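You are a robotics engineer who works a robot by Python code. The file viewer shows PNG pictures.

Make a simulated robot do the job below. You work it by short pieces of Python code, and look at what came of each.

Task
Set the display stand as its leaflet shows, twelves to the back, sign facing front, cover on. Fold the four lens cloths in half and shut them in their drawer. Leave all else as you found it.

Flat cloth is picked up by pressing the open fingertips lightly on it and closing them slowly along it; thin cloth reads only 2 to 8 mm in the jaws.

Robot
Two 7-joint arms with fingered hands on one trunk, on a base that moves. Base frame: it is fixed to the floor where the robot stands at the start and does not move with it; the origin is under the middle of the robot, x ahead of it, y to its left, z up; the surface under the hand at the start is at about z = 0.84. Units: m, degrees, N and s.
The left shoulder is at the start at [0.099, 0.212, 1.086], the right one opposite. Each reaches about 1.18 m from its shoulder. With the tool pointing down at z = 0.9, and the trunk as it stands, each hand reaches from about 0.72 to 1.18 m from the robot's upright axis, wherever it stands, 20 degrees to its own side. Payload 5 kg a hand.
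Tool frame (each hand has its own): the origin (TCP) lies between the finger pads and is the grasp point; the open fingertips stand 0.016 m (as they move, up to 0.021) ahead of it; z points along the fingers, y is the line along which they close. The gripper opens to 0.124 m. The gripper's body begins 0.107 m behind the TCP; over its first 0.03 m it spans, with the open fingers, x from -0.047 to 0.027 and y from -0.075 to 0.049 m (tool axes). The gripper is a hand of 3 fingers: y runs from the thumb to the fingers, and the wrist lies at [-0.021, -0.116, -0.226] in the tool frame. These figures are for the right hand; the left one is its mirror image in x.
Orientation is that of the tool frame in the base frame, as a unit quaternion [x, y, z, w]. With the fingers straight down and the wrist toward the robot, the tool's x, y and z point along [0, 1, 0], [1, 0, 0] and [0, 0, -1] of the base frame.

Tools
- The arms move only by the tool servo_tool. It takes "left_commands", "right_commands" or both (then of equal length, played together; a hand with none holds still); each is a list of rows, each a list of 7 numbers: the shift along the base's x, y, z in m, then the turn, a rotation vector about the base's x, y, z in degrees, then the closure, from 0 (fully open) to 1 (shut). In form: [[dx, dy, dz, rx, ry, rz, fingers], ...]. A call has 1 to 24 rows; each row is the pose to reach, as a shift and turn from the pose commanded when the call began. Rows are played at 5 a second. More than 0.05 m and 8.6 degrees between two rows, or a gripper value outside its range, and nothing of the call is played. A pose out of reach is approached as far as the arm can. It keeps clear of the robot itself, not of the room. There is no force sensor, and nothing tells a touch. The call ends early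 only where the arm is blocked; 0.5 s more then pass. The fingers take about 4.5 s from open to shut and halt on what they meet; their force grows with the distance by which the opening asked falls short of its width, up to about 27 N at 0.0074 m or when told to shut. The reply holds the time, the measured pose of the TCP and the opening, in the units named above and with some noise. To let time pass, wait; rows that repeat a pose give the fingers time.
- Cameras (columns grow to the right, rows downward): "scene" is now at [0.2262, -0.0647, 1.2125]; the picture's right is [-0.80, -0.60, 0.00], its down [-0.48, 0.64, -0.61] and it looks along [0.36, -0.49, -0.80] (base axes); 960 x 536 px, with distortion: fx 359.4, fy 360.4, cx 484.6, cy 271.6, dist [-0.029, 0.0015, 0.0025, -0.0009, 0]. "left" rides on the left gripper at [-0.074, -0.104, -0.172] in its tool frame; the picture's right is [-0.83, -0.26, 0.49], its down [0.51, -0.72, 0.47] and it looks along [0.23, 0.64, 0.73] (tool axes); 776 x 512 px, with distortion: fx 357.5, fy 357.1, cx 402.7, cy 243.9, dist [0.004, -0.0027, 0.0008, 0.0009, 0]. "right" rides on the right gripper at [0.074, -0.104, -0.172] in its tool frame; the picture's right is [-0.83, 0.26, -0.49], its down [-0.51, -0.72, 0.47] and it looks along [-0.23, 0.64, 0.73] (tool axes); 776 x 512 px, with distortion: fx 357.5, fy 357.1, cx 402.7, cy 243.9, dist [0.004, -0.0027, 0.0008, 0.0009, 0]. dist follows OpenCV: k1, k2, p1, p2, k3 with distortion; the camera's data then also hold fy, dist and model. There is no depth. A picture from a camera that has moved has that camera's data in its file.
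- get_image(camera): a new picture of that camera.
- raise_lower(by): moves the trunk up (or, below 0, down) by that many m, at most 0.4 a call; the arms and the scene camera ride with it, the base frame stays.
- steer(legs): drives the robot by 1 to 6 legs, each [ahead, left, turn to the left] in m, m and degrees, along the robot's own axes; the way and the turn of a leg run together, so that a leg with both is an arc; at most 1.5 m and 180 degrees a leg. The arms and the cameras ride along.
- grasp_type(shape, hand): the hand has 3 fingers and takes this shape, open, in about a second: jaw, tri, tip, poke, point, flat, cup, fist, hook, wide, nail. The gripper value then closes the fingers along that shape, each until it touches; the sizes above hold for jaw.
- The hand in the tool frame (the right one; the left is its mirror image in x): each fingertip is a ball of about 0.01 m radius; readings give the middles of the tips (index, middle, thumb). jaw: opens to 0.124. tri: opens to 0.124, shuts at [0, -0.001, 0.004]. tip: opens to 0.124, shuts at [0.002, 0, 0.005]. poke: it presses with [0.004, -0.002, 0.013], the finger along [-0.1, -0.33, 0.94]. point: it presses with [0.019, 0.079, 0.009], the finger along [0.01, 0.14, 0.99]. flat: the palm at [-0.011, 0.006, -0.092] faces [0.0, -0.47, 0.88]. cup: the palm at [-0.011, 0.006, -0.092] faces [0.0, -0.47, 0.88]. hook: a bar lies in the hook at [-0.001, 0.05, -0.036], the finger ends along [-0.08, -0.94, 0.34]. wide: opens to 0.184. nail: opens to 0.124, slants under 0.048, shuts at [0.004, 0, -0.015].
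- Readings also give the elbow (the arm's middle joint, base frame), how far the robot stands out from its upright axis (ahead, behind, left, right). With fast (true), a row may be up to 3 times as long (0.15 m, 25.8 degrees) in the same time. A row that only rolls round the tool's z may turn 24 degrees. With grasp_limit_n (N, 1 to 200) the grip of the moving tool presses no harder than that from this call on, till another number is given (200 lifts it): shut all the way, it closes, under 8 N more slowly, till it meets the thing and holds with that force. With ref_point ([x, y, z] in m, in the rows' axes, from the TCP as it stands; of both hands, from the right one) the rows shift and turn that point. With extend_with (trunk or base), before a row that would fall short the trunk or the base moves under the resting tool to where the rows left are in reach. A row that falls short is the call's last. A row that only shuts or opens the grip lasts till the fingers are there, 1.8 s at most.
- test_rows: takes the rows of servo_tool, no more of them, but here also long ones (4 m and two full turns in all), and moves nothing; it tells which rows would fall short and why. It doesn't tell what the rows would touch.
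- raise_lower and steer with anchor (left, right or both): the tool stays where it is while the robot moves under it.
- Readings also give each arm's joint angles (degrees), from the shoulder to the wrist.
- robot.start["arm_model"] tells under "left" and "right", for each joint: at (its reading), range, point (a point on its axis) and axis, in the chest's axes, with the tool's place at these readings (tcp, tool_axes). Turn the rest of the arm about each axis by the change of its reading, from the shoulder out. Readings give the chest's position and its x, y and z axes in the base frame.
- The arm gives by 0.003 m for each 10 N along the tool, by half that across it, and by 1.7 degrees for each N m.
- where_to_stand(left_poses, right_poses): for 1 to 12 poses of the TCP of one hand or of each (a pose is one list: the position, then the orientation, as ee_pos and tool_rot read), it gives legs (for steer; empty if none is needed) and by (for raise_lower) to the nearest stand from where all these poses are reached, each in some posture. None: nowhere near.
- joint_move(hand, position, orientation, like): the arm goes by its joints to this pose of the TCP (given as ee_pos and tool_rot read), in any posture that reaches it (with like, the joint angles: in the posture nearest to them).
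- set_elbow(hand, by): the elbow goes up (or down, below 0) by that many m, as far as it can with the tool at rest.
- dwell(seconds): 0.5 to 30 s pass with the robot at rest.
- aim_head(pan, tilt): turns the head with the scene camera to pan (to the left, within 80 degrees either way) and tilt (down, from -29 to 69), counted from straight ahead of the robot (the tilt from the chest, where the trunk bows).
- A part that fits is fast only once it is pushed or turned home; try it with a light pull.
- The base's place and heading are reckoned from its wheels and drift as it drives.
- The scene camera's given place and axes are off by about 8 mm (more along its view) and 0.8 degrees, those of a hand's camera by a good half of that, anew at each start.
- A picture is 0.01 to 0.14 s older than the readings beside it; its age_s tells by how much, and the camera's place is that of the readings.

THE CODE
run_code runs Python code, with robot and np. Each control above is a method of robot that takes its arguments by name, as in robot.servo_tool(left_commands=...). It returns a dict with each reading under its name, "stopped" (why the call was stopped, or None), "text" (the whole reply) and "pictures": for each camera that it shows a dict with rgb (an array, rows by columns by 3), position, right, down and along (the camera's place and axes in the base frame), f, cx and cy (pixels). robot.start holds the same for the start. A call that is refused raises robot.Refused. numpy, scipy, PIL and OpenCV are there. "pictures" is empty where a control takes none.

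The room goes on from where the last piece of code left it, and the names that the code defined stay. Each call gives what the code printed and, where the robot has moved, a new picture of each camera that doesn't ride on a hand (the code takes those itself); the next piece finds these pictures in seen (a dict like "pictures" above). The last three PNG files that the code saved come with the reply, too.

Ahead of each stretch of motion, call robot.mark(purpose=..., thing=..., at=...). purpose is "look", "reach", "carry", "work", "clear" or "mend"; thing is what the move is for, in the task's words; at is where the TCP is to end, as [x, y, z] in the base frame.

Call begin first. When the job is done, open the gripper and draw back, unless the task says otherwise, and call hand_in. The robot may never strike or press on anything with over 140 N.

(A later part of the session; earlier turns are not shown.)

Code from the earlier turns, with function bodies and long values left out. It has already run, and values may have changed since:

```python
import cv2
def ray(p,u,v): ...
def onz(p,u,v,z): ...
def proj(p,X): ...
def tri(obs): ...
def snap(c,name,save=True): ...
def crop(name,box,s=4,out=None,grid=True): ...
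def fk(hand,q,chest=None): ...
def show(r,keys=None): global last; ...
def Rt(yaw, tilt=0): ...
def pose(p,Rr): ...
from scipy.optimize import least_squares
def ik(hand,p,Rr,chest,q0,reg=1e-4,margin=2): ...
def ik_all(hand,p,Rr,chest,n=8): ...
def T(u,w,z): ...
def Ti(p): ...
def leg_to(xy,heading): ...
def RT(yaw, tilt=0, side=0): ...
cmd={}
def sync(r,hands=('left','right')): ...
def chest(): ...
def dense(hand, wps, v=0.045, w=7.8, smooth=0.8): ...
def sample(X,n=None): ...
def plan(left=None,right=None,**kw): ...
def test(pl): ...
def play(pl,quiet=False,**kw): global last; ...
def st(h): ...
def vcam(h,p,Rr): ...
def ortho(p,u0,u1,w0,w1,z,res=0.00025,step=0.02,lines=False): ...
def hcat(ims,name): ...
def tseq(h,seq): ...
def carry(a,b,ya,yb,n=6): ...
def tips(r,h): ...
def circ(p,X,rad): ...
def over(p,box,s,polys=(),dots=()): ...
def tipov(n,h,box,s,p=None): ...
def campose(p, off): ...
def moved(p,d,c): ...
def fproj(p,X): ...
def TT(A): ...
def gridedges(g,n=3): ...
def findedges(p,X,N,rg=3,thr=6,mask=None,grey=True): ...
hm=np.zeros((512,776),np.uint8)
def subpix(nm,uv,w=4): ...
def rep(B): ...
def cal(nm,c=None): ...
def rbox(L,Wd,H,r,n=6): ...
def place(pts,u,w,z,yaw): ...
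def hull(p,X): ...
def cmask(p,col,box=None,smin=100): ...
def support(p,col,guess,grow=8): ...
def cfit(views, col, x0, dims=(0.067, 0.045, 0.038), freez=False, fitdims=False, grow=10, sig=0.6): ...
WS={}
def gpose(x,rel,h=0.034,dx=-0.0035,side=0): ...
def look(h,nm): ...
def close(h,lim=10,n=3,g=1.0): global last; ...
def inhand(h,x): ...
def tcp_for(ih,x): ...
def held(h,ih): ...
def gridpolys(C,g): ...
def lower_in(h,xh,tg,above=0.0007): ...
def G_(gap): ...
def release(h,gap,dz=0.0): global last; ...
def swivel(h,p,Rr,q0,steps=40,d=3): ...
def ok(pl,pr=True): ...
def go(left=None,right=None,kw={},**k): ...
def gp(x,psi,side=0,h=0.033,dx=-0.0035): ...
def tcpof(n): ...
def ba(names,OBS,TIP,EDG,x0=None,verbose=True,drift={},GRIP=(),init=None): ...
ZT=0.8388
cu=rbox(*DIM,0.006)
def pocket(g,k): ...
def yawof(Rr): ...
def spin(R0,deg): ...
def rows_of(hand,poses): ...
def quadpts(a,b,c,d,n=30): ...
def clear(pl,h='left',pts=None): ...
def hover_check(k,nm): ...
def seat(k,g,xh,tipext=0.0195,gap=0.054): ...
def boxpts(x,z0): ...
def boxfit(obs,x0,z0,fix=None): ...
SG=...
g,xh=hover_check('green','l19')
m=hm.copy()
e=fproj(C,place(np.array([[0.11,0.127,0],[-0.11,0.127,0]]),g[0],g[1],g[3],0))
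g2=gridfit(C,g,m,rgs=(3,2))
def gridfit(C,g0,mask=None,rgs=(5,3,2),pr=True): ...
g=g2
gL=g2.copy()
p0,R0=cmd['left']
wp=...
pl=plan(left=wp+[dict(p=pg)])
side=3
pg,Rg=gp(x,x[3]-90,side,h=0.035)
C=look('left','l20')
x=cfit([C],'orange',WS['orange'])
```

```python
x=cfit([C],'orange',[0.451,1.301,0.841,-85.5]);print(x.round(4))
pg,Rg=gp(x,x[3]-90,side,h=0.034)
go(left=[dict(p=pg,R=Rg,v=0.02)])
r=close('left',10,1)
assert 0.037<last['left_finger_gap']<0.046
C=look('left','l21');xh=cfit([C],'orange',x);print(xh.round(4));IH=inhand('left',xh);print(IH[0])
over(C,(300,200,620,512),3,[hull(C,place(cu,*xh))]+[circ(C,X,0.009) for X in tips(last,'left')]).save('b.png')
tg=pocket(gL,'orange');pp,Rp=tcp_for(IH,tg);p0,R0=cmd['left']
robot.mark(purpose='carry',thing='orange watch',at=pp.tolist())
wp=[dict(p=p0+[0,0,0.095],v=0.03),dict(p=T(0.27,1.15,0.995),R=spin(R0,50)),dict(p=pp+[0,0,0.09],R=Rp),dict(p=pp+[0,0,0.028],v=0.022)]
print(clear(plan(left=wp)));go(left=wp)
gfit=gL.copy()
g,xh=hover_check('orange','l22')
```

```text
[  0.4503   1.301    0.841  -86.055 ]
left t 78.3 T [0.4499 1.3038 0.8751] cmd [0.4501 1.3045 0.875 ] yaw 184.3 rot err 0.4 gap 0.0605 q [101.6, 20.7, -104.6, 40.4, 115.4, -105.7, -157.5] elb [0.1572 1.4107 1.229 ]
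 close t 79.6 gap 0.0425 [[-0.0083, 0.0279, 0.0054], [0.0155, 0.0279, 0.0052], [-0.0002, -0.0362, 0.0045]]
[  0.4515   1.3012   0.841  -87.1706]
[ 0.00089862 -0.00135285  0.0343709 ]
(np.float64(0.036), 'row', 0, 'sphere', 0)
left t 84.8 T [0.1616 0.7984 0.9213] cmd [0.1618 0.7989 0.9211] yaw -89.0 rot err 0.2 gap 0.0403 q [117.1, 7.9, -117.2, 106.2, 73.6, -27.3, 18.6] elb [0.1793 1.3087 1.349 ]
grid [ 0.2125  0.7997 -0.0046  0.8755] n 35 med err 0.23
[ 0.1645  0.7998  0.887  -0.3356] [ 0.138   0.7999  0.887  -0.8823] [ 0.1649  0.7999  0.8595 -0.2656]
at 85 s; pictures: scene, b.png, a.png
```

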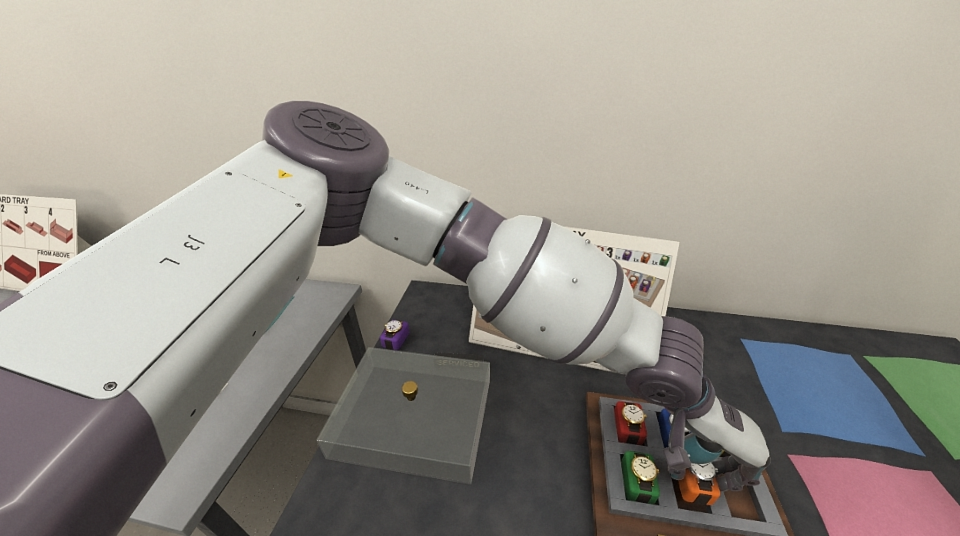

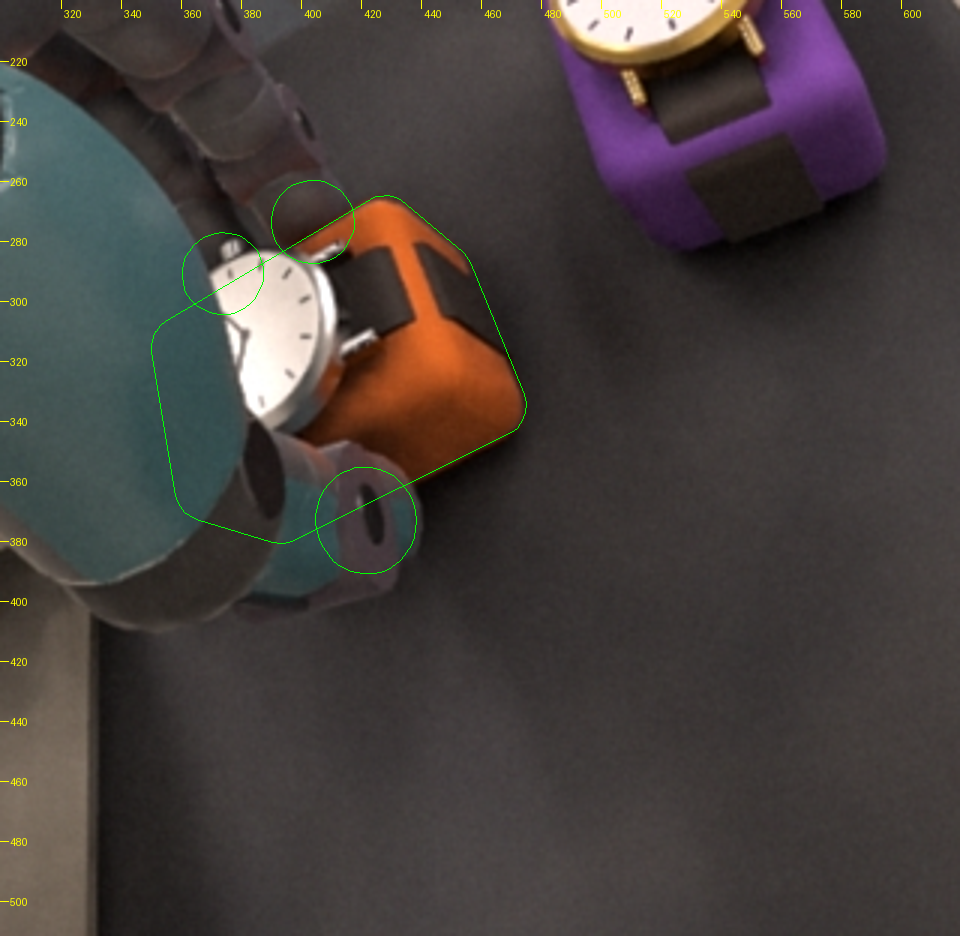

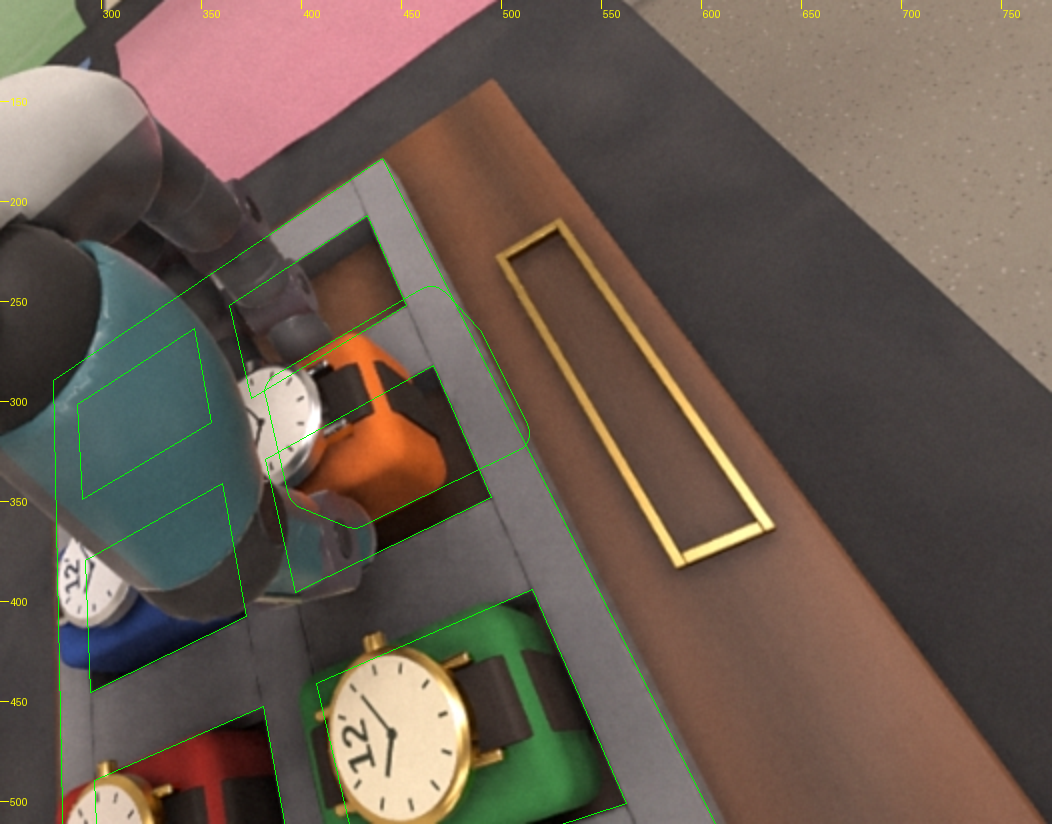

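```python
xh=held('left',IH)+[0.0009,0,0,0.5]
seat('orange',g,xh,0.0195,0.054)
x=WS['purple'];print(x,cfit([cal('l20')],'purple',WS['purple']+[0,0,0.002,0]));pg,Rg=gp(x,x[3]-90,0,h=0.035);p0,R0=cmd['left']
wp=[dict(p=p0+[0,0,0.06],v=0.022),dict(p=T(0.22,1.05,0.99),R=RT(-25),g=G_(0.062)),dict(p=T(0.36,1.35,0.99),R=RT(55)),dict(p=pg+[0,0,0.085],R=Rg),dict(p=pg+[0,0,0.044],v=0.025)]
pl=plan(left=wp+[dict(p=pg)],w=8.4);print(clear(pl),ok(pl))
```

```text
above 0.0011999999999999789
shift [-0.0005  0.0001  0.    ] dz -0.0263 dyaw -0.4
left t 86.2 T [0.1614 0.7983 0.8956] cmd [0.1613 0.799  0.8949] yaw -89.5 rot err 0.3 gap 0.0403 q [112.2, 8.8, -115.4, 104.9, 71.1, -29.4, 16.3] elb [0.1807 1.3153 1.31  ]
 release t 87.6 gap 0.0544 [[-0.0081, 0.0382, 0.0061], [0.0159, 0.0371, 0.0048], [-0.0003, -0.0376, 0.0035]]
left t 87.6 T [0.1612 0.7984 0.895 ] cmd [0.1613 0.799  0.8949] yaw -89.5 rot err 0.3 gap 0.0544 q [112.2, 8.8, -115.5, 104.9, 71.0, -29.4, 16.4] elb [0.1806 1.3153 1.309 ]
[  0.42377648   1.39641121   0.8388141  175.07855272] [  0.42121418   1.39505072   0.84078223 174.4199124 ]
(np.float64(0.072), 'row', 27, 'sphere', 4) True
at 88 s; pictures: scene, a.png
```

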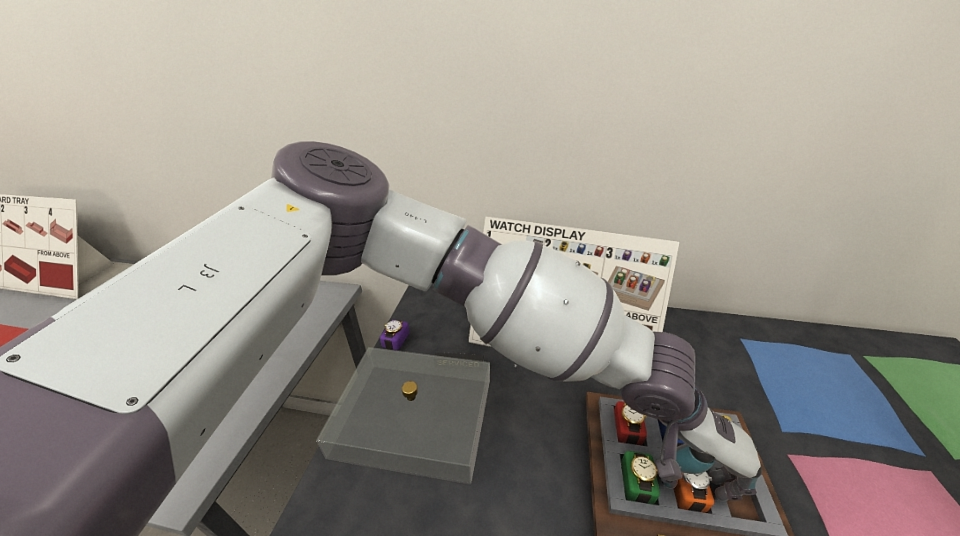

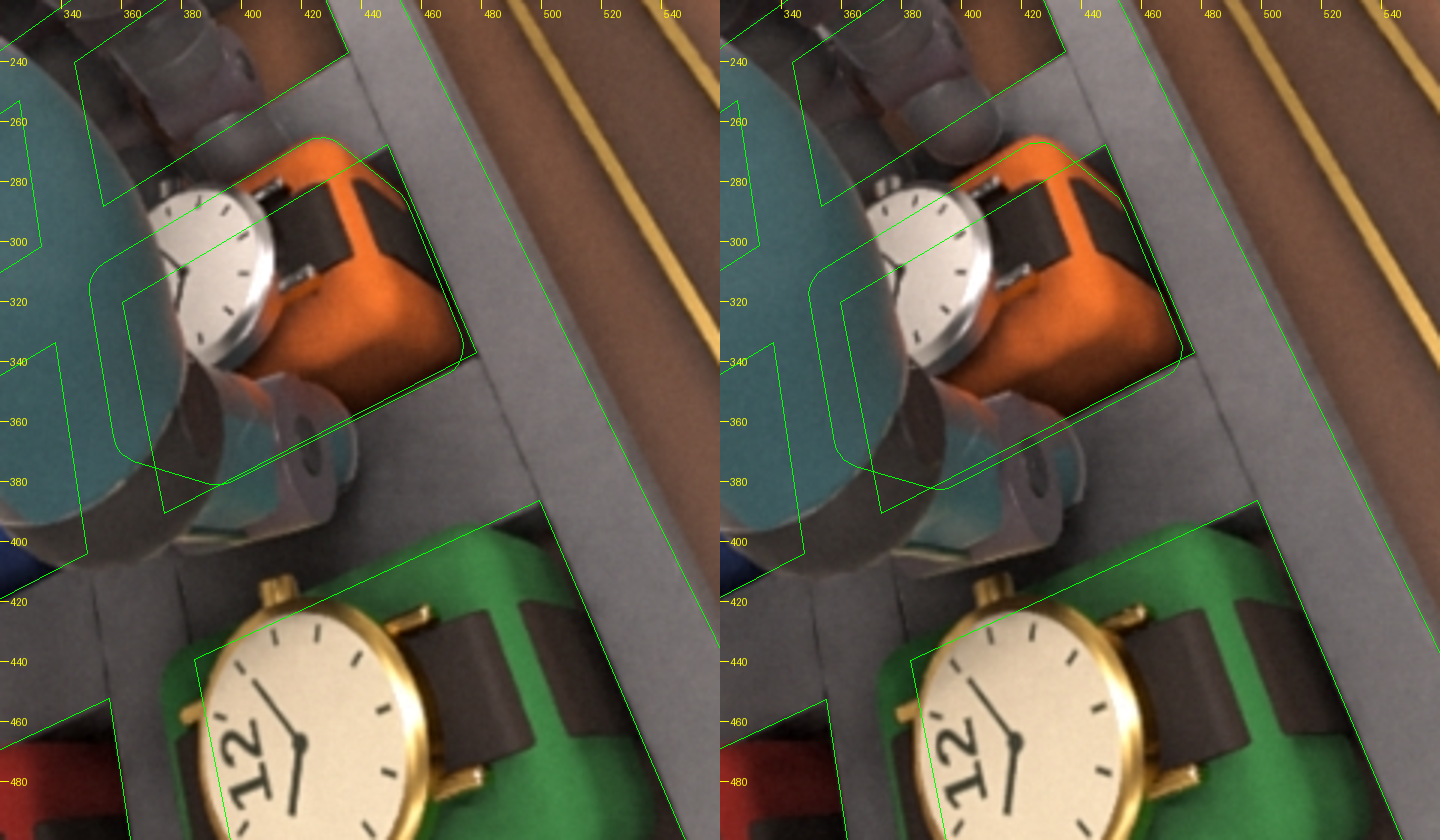

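```python
robot.mark(purpose='reach',thing='purple watch',at=pg.tolist())
go(left=wp,w=8.4)
C=look('left','l23');x=cfit([C],'purple',WS['purple']+[0,0,0.0017,0]);print(x.round(4))
over(C,(250,150,776,512),2,[hull(C,place(cu,*x))]+[circ(C,X,0.009) for X in tips(last,'left')]).save('a.png')
```

```text
left t 94.1 T [0.427  1.3958 0.918 ] cmd [0.4273 1.3961 0.9178] yaw 85.1 rot err 0.2 gap 0.0601 q [104.4, 42.0, -101.1, 87.9, 59.0, -100.4, 133.2] elb [0.0799 1.569  1.262 ]
[  0.4226   1.398    0.8405 174.5209]
at 94 s; pictures: scene, a.png
```

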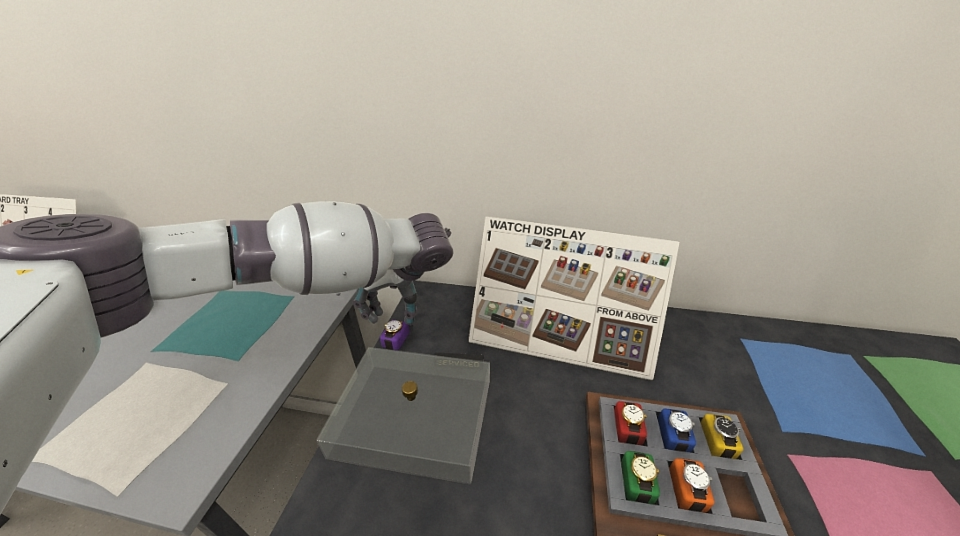

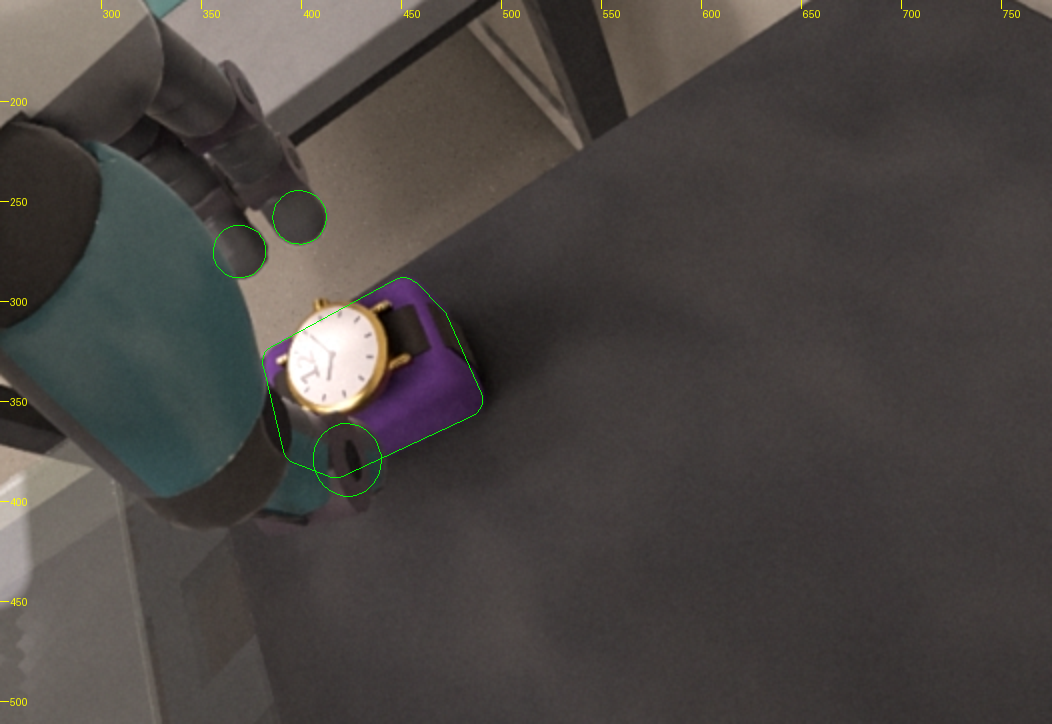

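```python
pg,Rg=gp(x,x[3]-90,0,h=0.0345)
go(left=[dict(p=pg,R=Rg,v=0.02)])
r=close('left',10,1)
assert 0.037<last['left_finger_gap']<0.046
C=look('left','l24');xh=cfit([C],'purple',x);print(xh.round(4));IH=inhand('left',xh);print(IH[0])
over(C,(300,200,620,512),3,[hull(C,place(cu,*xh))]+[circ(C,X,0.009) for X in tips(last,'left')]).save('b.png')
gL=g.copy();tg=pocket(gL,'purple');pp,Rp=tcp_for(IH,tg);p0,R0=cmd['left']
robot.mark(purpose='carry',thing='purple watch',at=pp.tolist())
wp=[dict(p=p0+[0,0,0.09],v=0.03),dict(p=T(0.34,1.33,0.995),R=spin(R0,-35)),dict(p=T(0.2,1.0,0.995),R=spin(R0,-115)),dict(p=pp+[0,0,0.09],R=Rp),dict(p=pp+[0,0,0.028],v=0.022)]
print(clear(plan(left=wp,w=8.4)));go(left=wp,w=8.4)
gfit=gL.copy()
g,xh=hover_check('purple','l25')
```

```text
left t 95.2 T [0.4253 1.3968 0.8752] cmd [0.426  1.3976 0.875 ] yaw 84.5 rot err 0.2 gap 0.0601 q [101.8, 41.2, -102.4, 86.3, 57.3, -97.4, 134.1] elb [0.0817 1.5633 1.2429]
 close t 96.7 gap 0.0407 [[-0.0084, 0.0283, 0.0054], [0.0155, 0.0301, 0.0048], [0.0001, -0.032, 0.0034]]
[  0.4227   1.3975   0.8405 175.478 ]
[0.00280734 0.00014204 0.03453307]
(np.float64(0.077), 'row', 0, 'sphere', 4)
left t 103.6 T [0.1619 0.7213 0.9216] cmd [0.1617 0.722  0.9221] yaw -91.1 rot err 0.3 gap 0.0403 q [109.4, 2.0, -108.9, 95.7, 83.6, -33.9, 5.7] elb [0.1813 1.2573 1.2901]
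grid [ 0.2117  0.8004 -0.0042  0.8749] n 21 med err 0.27
[ 0.1647  0.7209  0.8871 -0.2074] [ 0.1644  0.7208  0.8871 -0.1111] [ 0.1638  0.7225  0.8589 -0.2426]
at 104 s; pictures: scene, b.png, a.png
```

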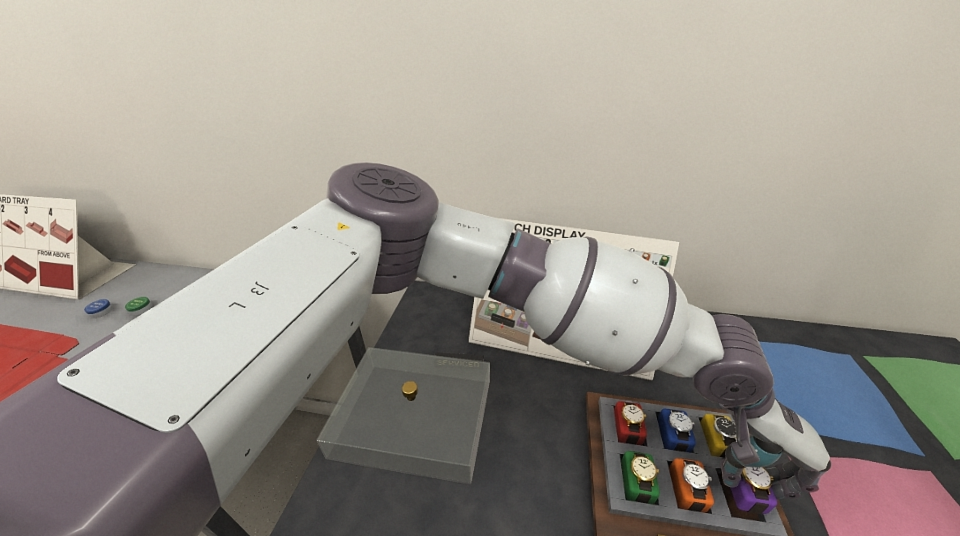

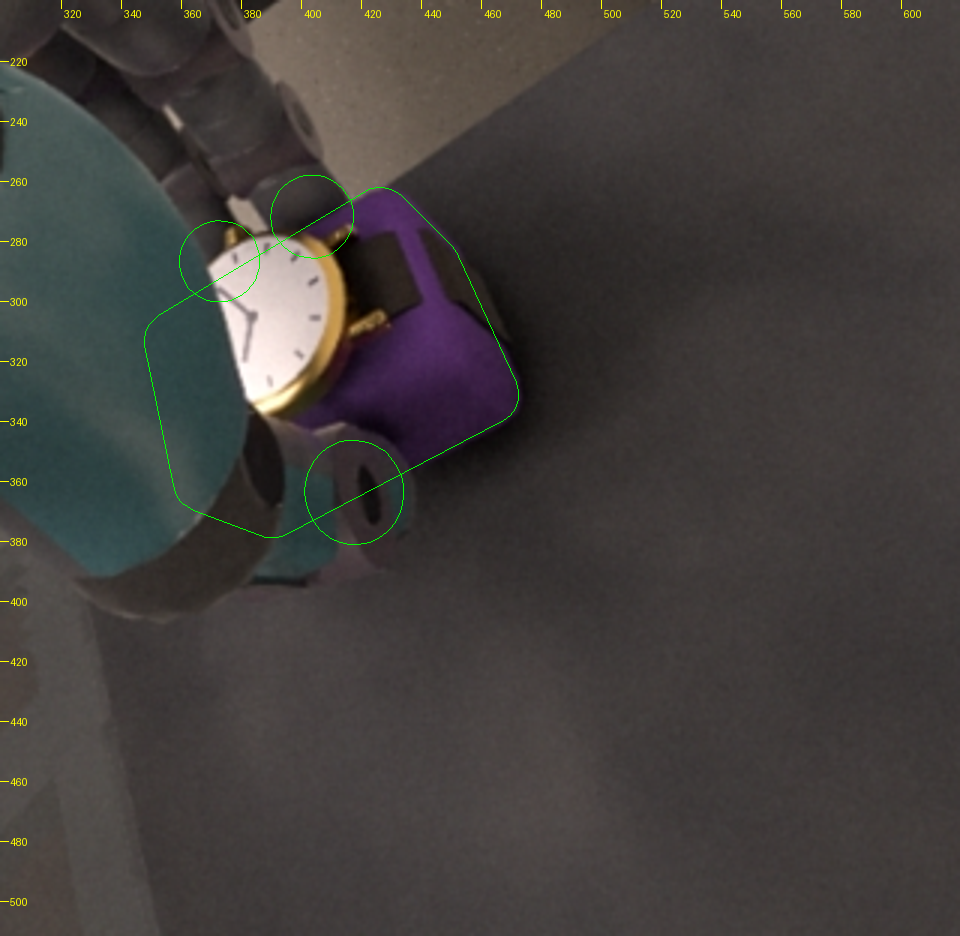

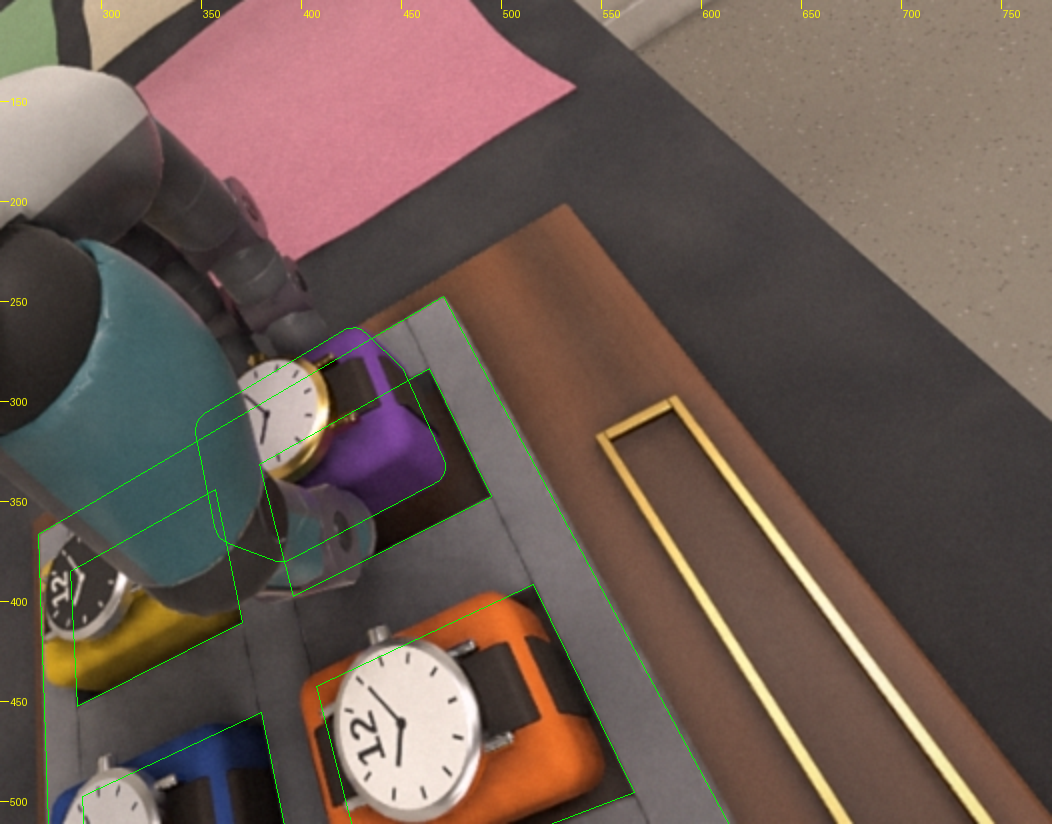

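```python
seat('purple',g,xh,0.0195,0.054)
hcat([ortho(cal(n),0.045,0.105,0.73,0.875,0.862,0.00017,0.01,True) for n in ('l19','l22')],'b')
hcat([over('l22',(485,200,565,250),8),over('l22',(560,335,650,395),8)],'c')
```

```text
above 0.0009702388532891737
shift [-0.0006  0.0017  0.    ] dz -0.0272 dyaw -0.1
left t 104.9 T [0.1606 0.7236 0.8957] cmd [0.1611 0.7237 0.8949] yaw -91.1 rot err 0.3 gap 0.0396 q [108.1, 1.6, -110.6, 95.0, 81.8, -32.4, 6.2] elb [0.181  1.2548 1.2771]
 release t 106.2 gap 0.0518 [[-0.0087, 0.037, 0.0052], [0.015, 0.0375, 0.0051], [0.0011, -0.0383, 0.0046]]
left t 106.2 T [0.1607 0.7234 0.895 ] cmd [0.1611 0.7237 0.8949] yaw -91.1 rot err 0.3 gap 0.0518 q [108.0, 1.7, -110.6, 95.0, 81.8, -32.3, 6.1] elb [0.1811 1.2548 1.2759]
at 106 s; pictures: scene, a.png, b.png, c.png
```

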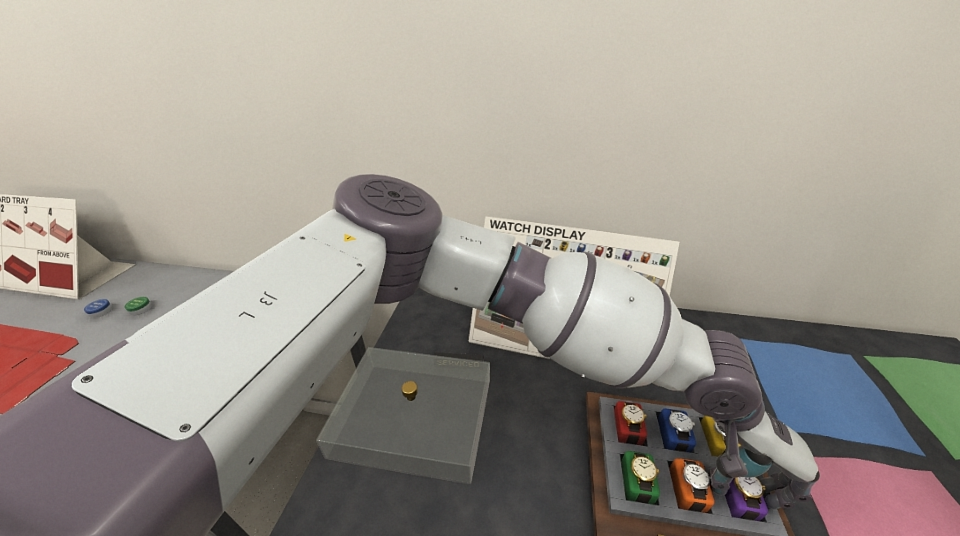

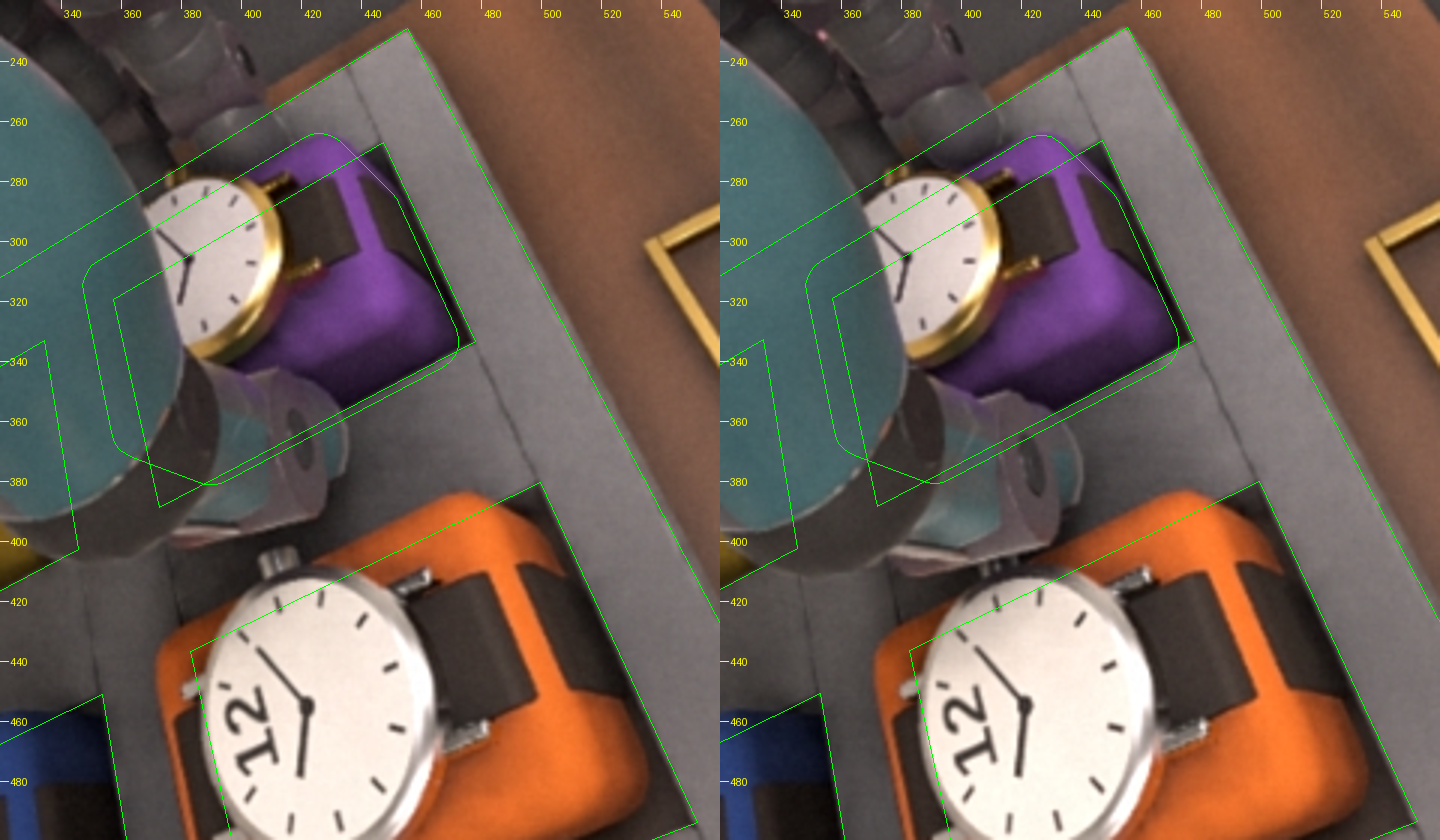

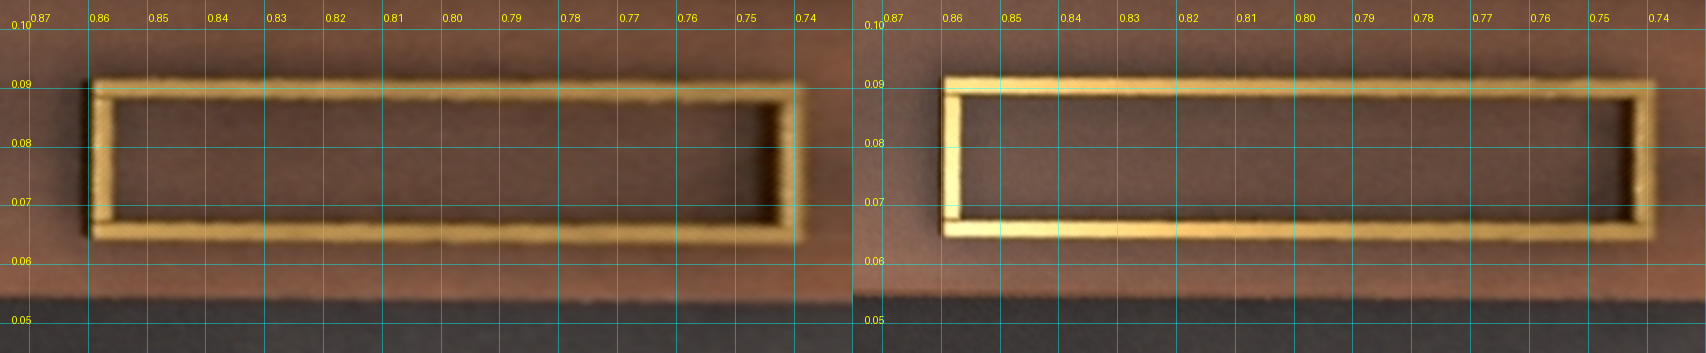

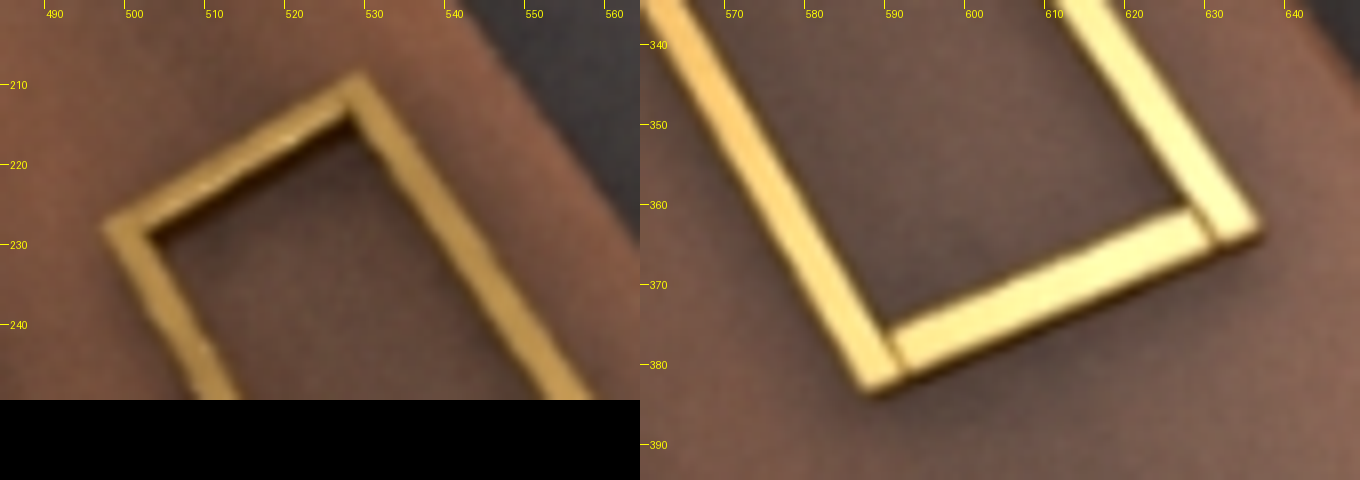

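```python
def signpose(x,z0,h=0.024):
    Rr=RT(x[2]-90-1.5);return T(x[0],x[1],z0+h)+Rr.apply([-0.00175,0,0]),Rr
pg,Rg=signpose(SG,ZT);p0,R0=cmd['left']
wp=[dict(p=p0+[0,0,0.06],v=0.022),dict(p=T(0.3,1.08,0.975),R=Rg,g=0.05),dict(p=pg+[0,0,0.10],g=0),dict(p=pg+[0,0,0.035],v=0.025)]
print(clear(plan(left=wp+[dict(p=pg)])))
robot.mark(purpose='reach',thing='sign',at=pg.tolist())
go(left=wp)
C=look('left','l26')
def boxlines(C,x,z0):
    b=boxpts(x,z0);return [fproj(C,np.array([b[k] for k in ks])) for ks in (('FLt','FRt','BRt','BLt','FLt','FLb','FRb','FRt'),('FLb','BLb','BLt'),('BLb','BRb','FRb'),('BRb','BRt'))]
hcat([over(C,(340,220,540,470),4),over(C,(340,220,540,470),4,boxlines(C,SG,ZT)+[circ(C,X,0.009) for X in tips(last,'left')])],'a')
```

```text
(np.float64(0.029), 'row', 19, 'sphere', 6)
left t 110.7 T [0.3702 1.2292 0.8978] cmd [0.3708 1.2296 0.8978] yaw -86.2 rot err 0.2 gap 0.1166 q [102.1, 47.6, -100.6, 88.6, 117.6, -49.7, -60.2] elb [0.0474 1.6042 1.2532]
at 111 s; pictures: scene, a.png
```

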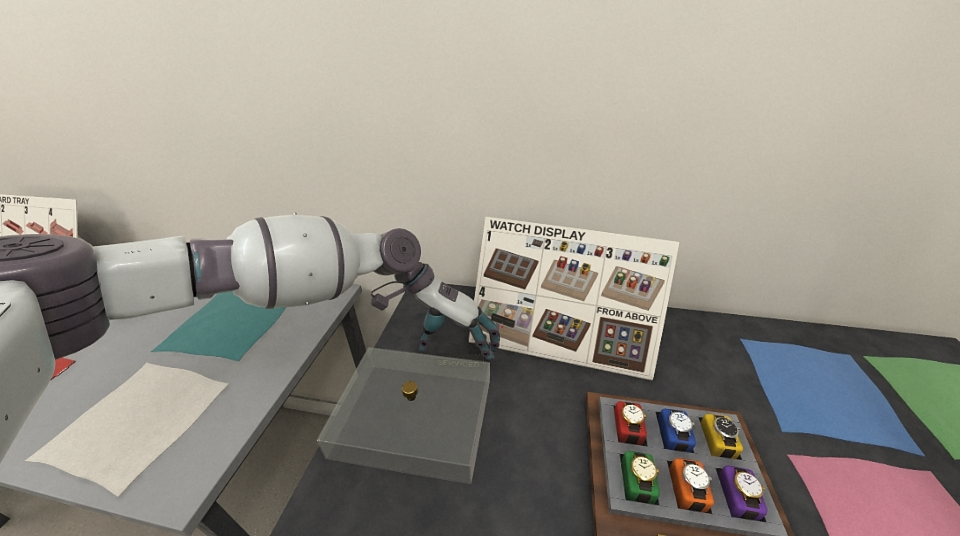

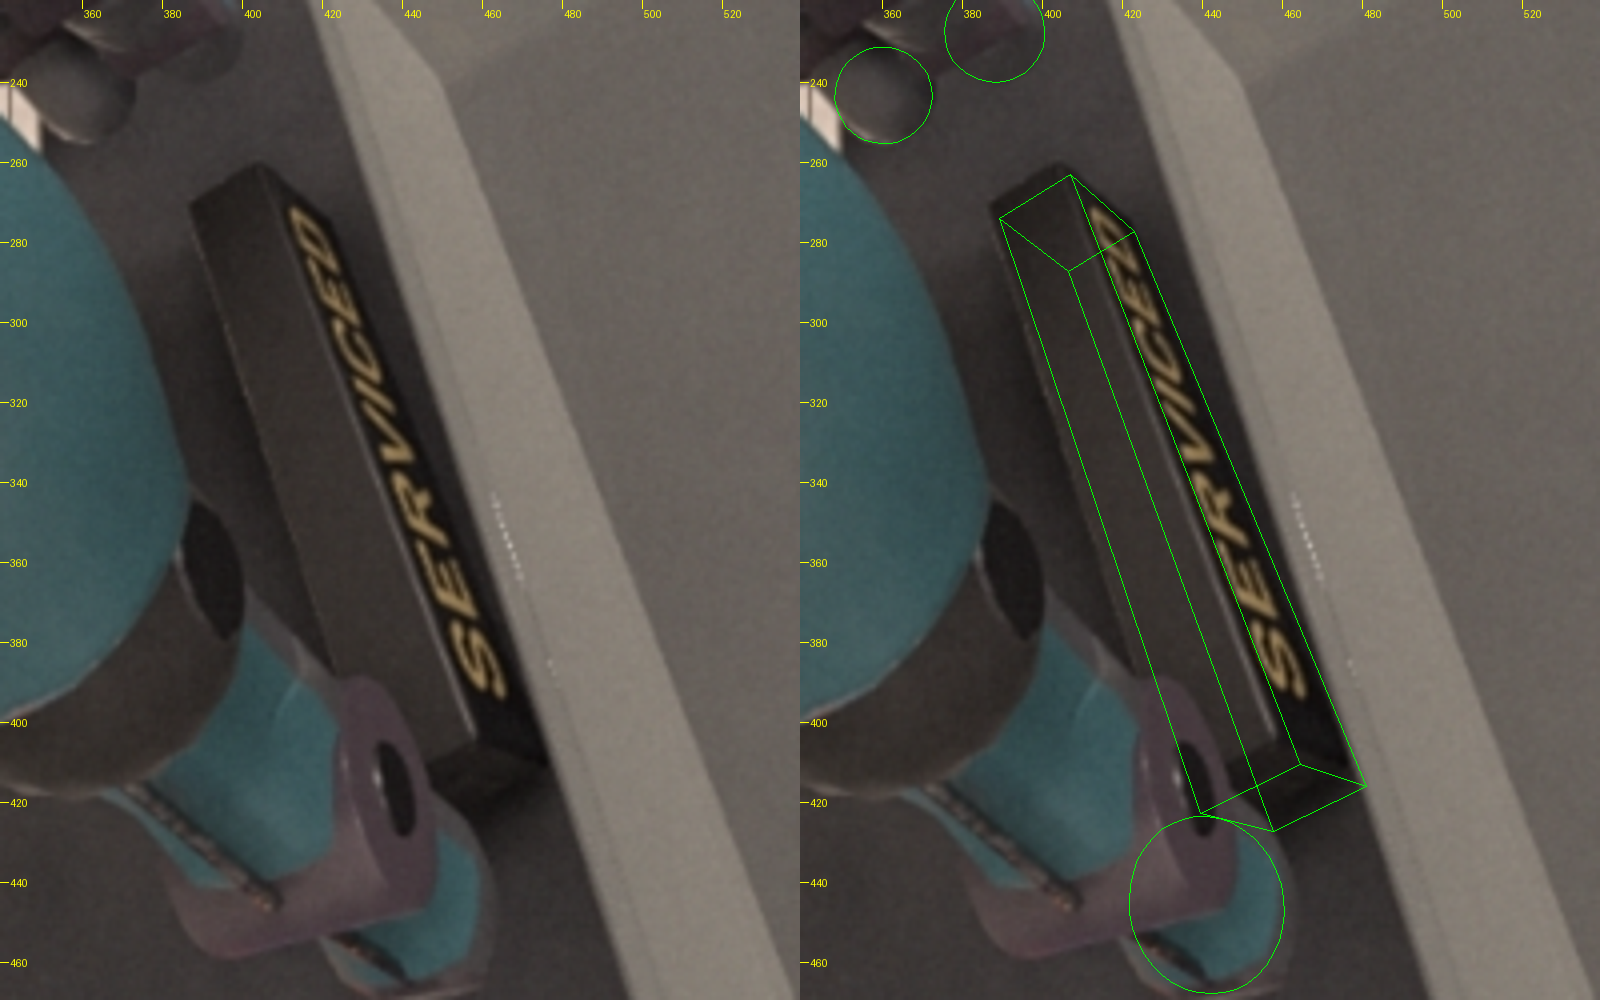

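```python
obs=[(C,'FRt',(404.5,260.3)),(C,'BRt',(386.8,270.8)),(C,'FLt',(458.8,404)),(C,'FLb',(476.8,411.5)),(C,'FRb',(422,275))]
print(boxfit(obs,SG,0.840).round(4))
S2=boxfit(obs,SG,0.840,fix=SG[3:]);print(S2.round(4))
pg,Rg=signpose(S2,0.840,0.0235)
go(left=[dict(p=pg+[0,0,0.028],R=Rg,v=0.012),dict(p=pg,v=0.014)])
print(last['left_fingertips'])
r=close('left',8,1)
C=look('left','l27')
hcat([over(C,(320,200,520,450),4),over(C,(320,200,520,450),4,boxlines(C,S2,0.840)+[circ(C,X,0.009) for X in tips(last,'left')])],'a')
```

```text
[ 0.  -0.4  0.   0.1  0.1  0.4 -0.1 -0.5 -0.   0.3]
[0.3732 1.2273 4.9039 0.0163 0.1081 0.0287]
[-0.1 -0.7  0.  -0.3  0.9  1.3 -0.4 -0.1 -1.3 -1.   0.  -0.2  0. ]
[0.3737 1.2266 5.0443 0.0164 0.1099 0.0269]
left t 114.0 T [0.3716 1.2259 0.8627] cmd [0.3719 1.2265 0.8635] yaw -86.2 rot err 0.3 gap 0.1166 q [98.9, 46.3, -100.0, 86.5, 116.9, -48.4, -61.9] elb [0.051  1.5959 1.233 ]
[[-0.0094, 0.0691, 0.0037], [0.0159, 0.0721, 0.0052], [-0.0004, -0.0721, 0.0017]]
 close t 114.9 gap 0.1102 [[-0.0087, 0.0655, 0.0044], [0.0162, 0.0637, 0.0055], [-0.0004, -0.0651, 0.0045]]
at 115 s; pictures: scene, a.png
```

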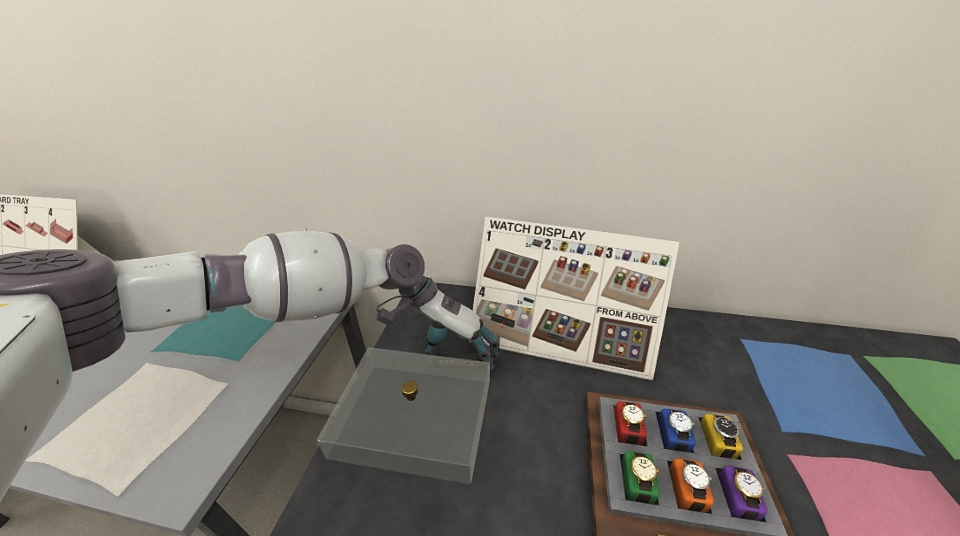

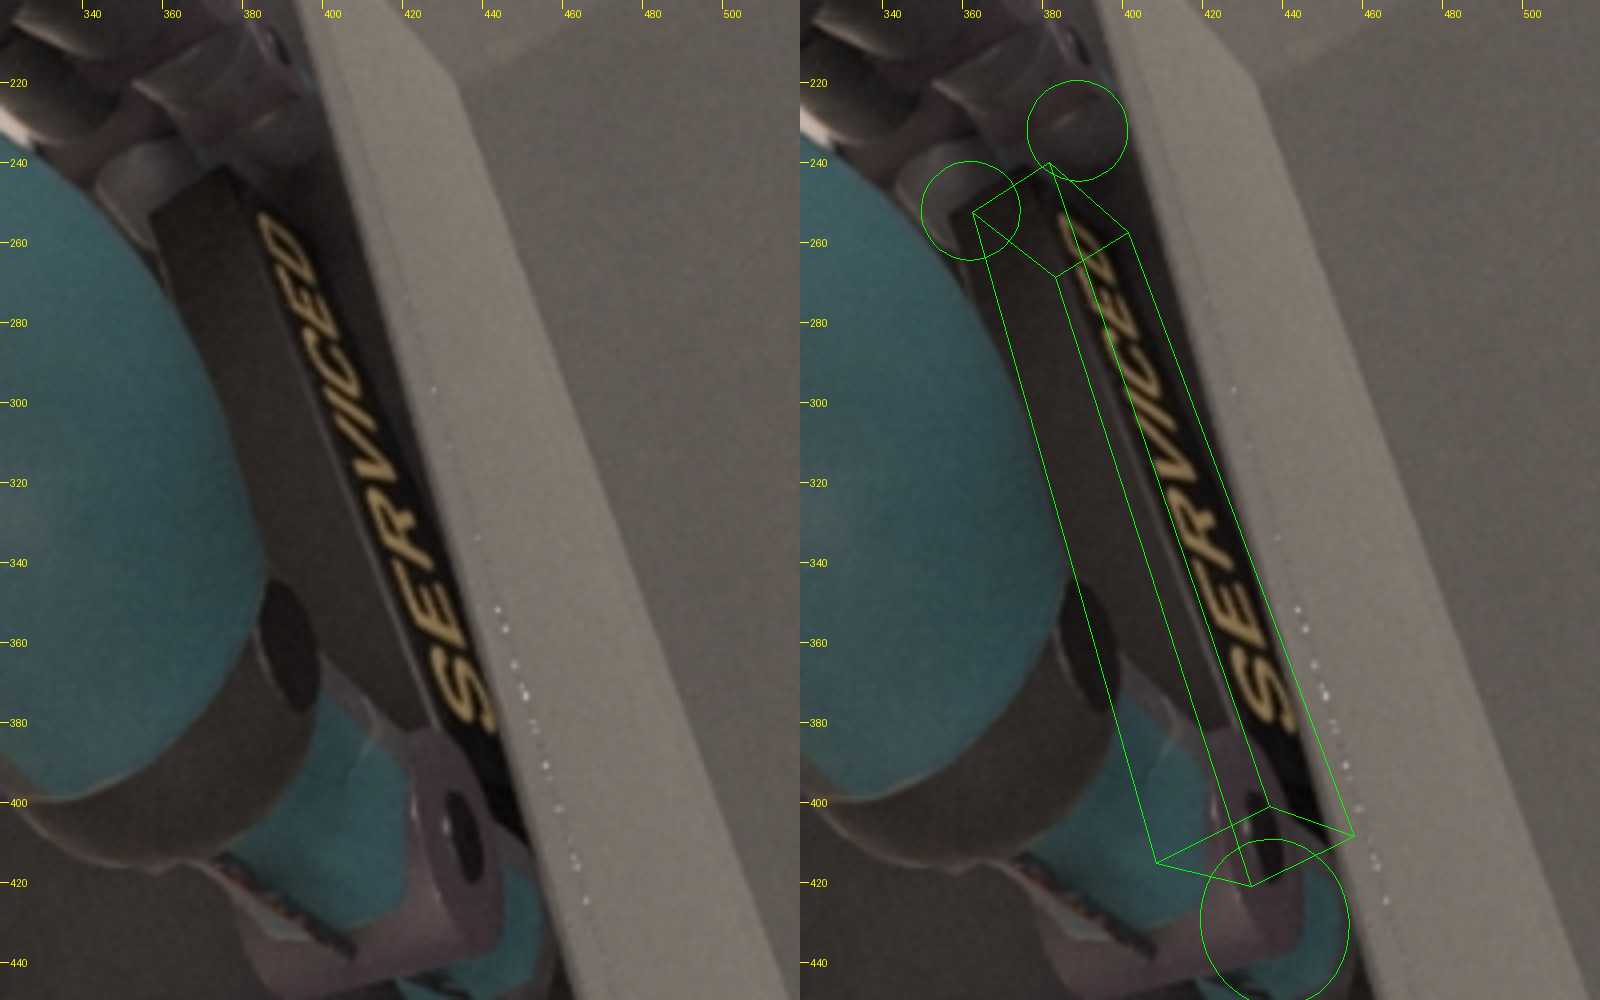

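```python
p0,R0=cmd['left']
pp=T(0.076,0.7993,0.8585+0.0235)
robot.mark(purpose='carry',thing='sign',at=pp.tolist())
go(left=[dict(p=p0+[0,0,0.012],v=0.008),dict(p=p0+[0,0,0.085],v=0.025)])
print(last['left_fingertips'])
C=look('left','l28')
xs=S2.copy()
hcat([over(C,(320,200,520,450),4),over(C,(320,200,520,450),4,boxlines(C,S2,0.840+0.085)+[circ(C,X,0.009) for X in tips(last,'left')])],'a')
```

```text
left t 116.7 T [0.3716 1.2258 0.9484] cmd [0.3719 1.2265 0.9485] yaw -86.2 rot err 0.4 gap 0.1084 q [106.2, 48.5, -100.1, 90.8, 118.2, -52.4, -57.2] elb [0.0459 1.6089 1.2759]
[[-0.0092, 0.0582, 0.006], [0.0159, 0.0665, 0.0041], [0.0, -0.0599, 0.0055]]
at 117 s; pictures: scene, a.png
```

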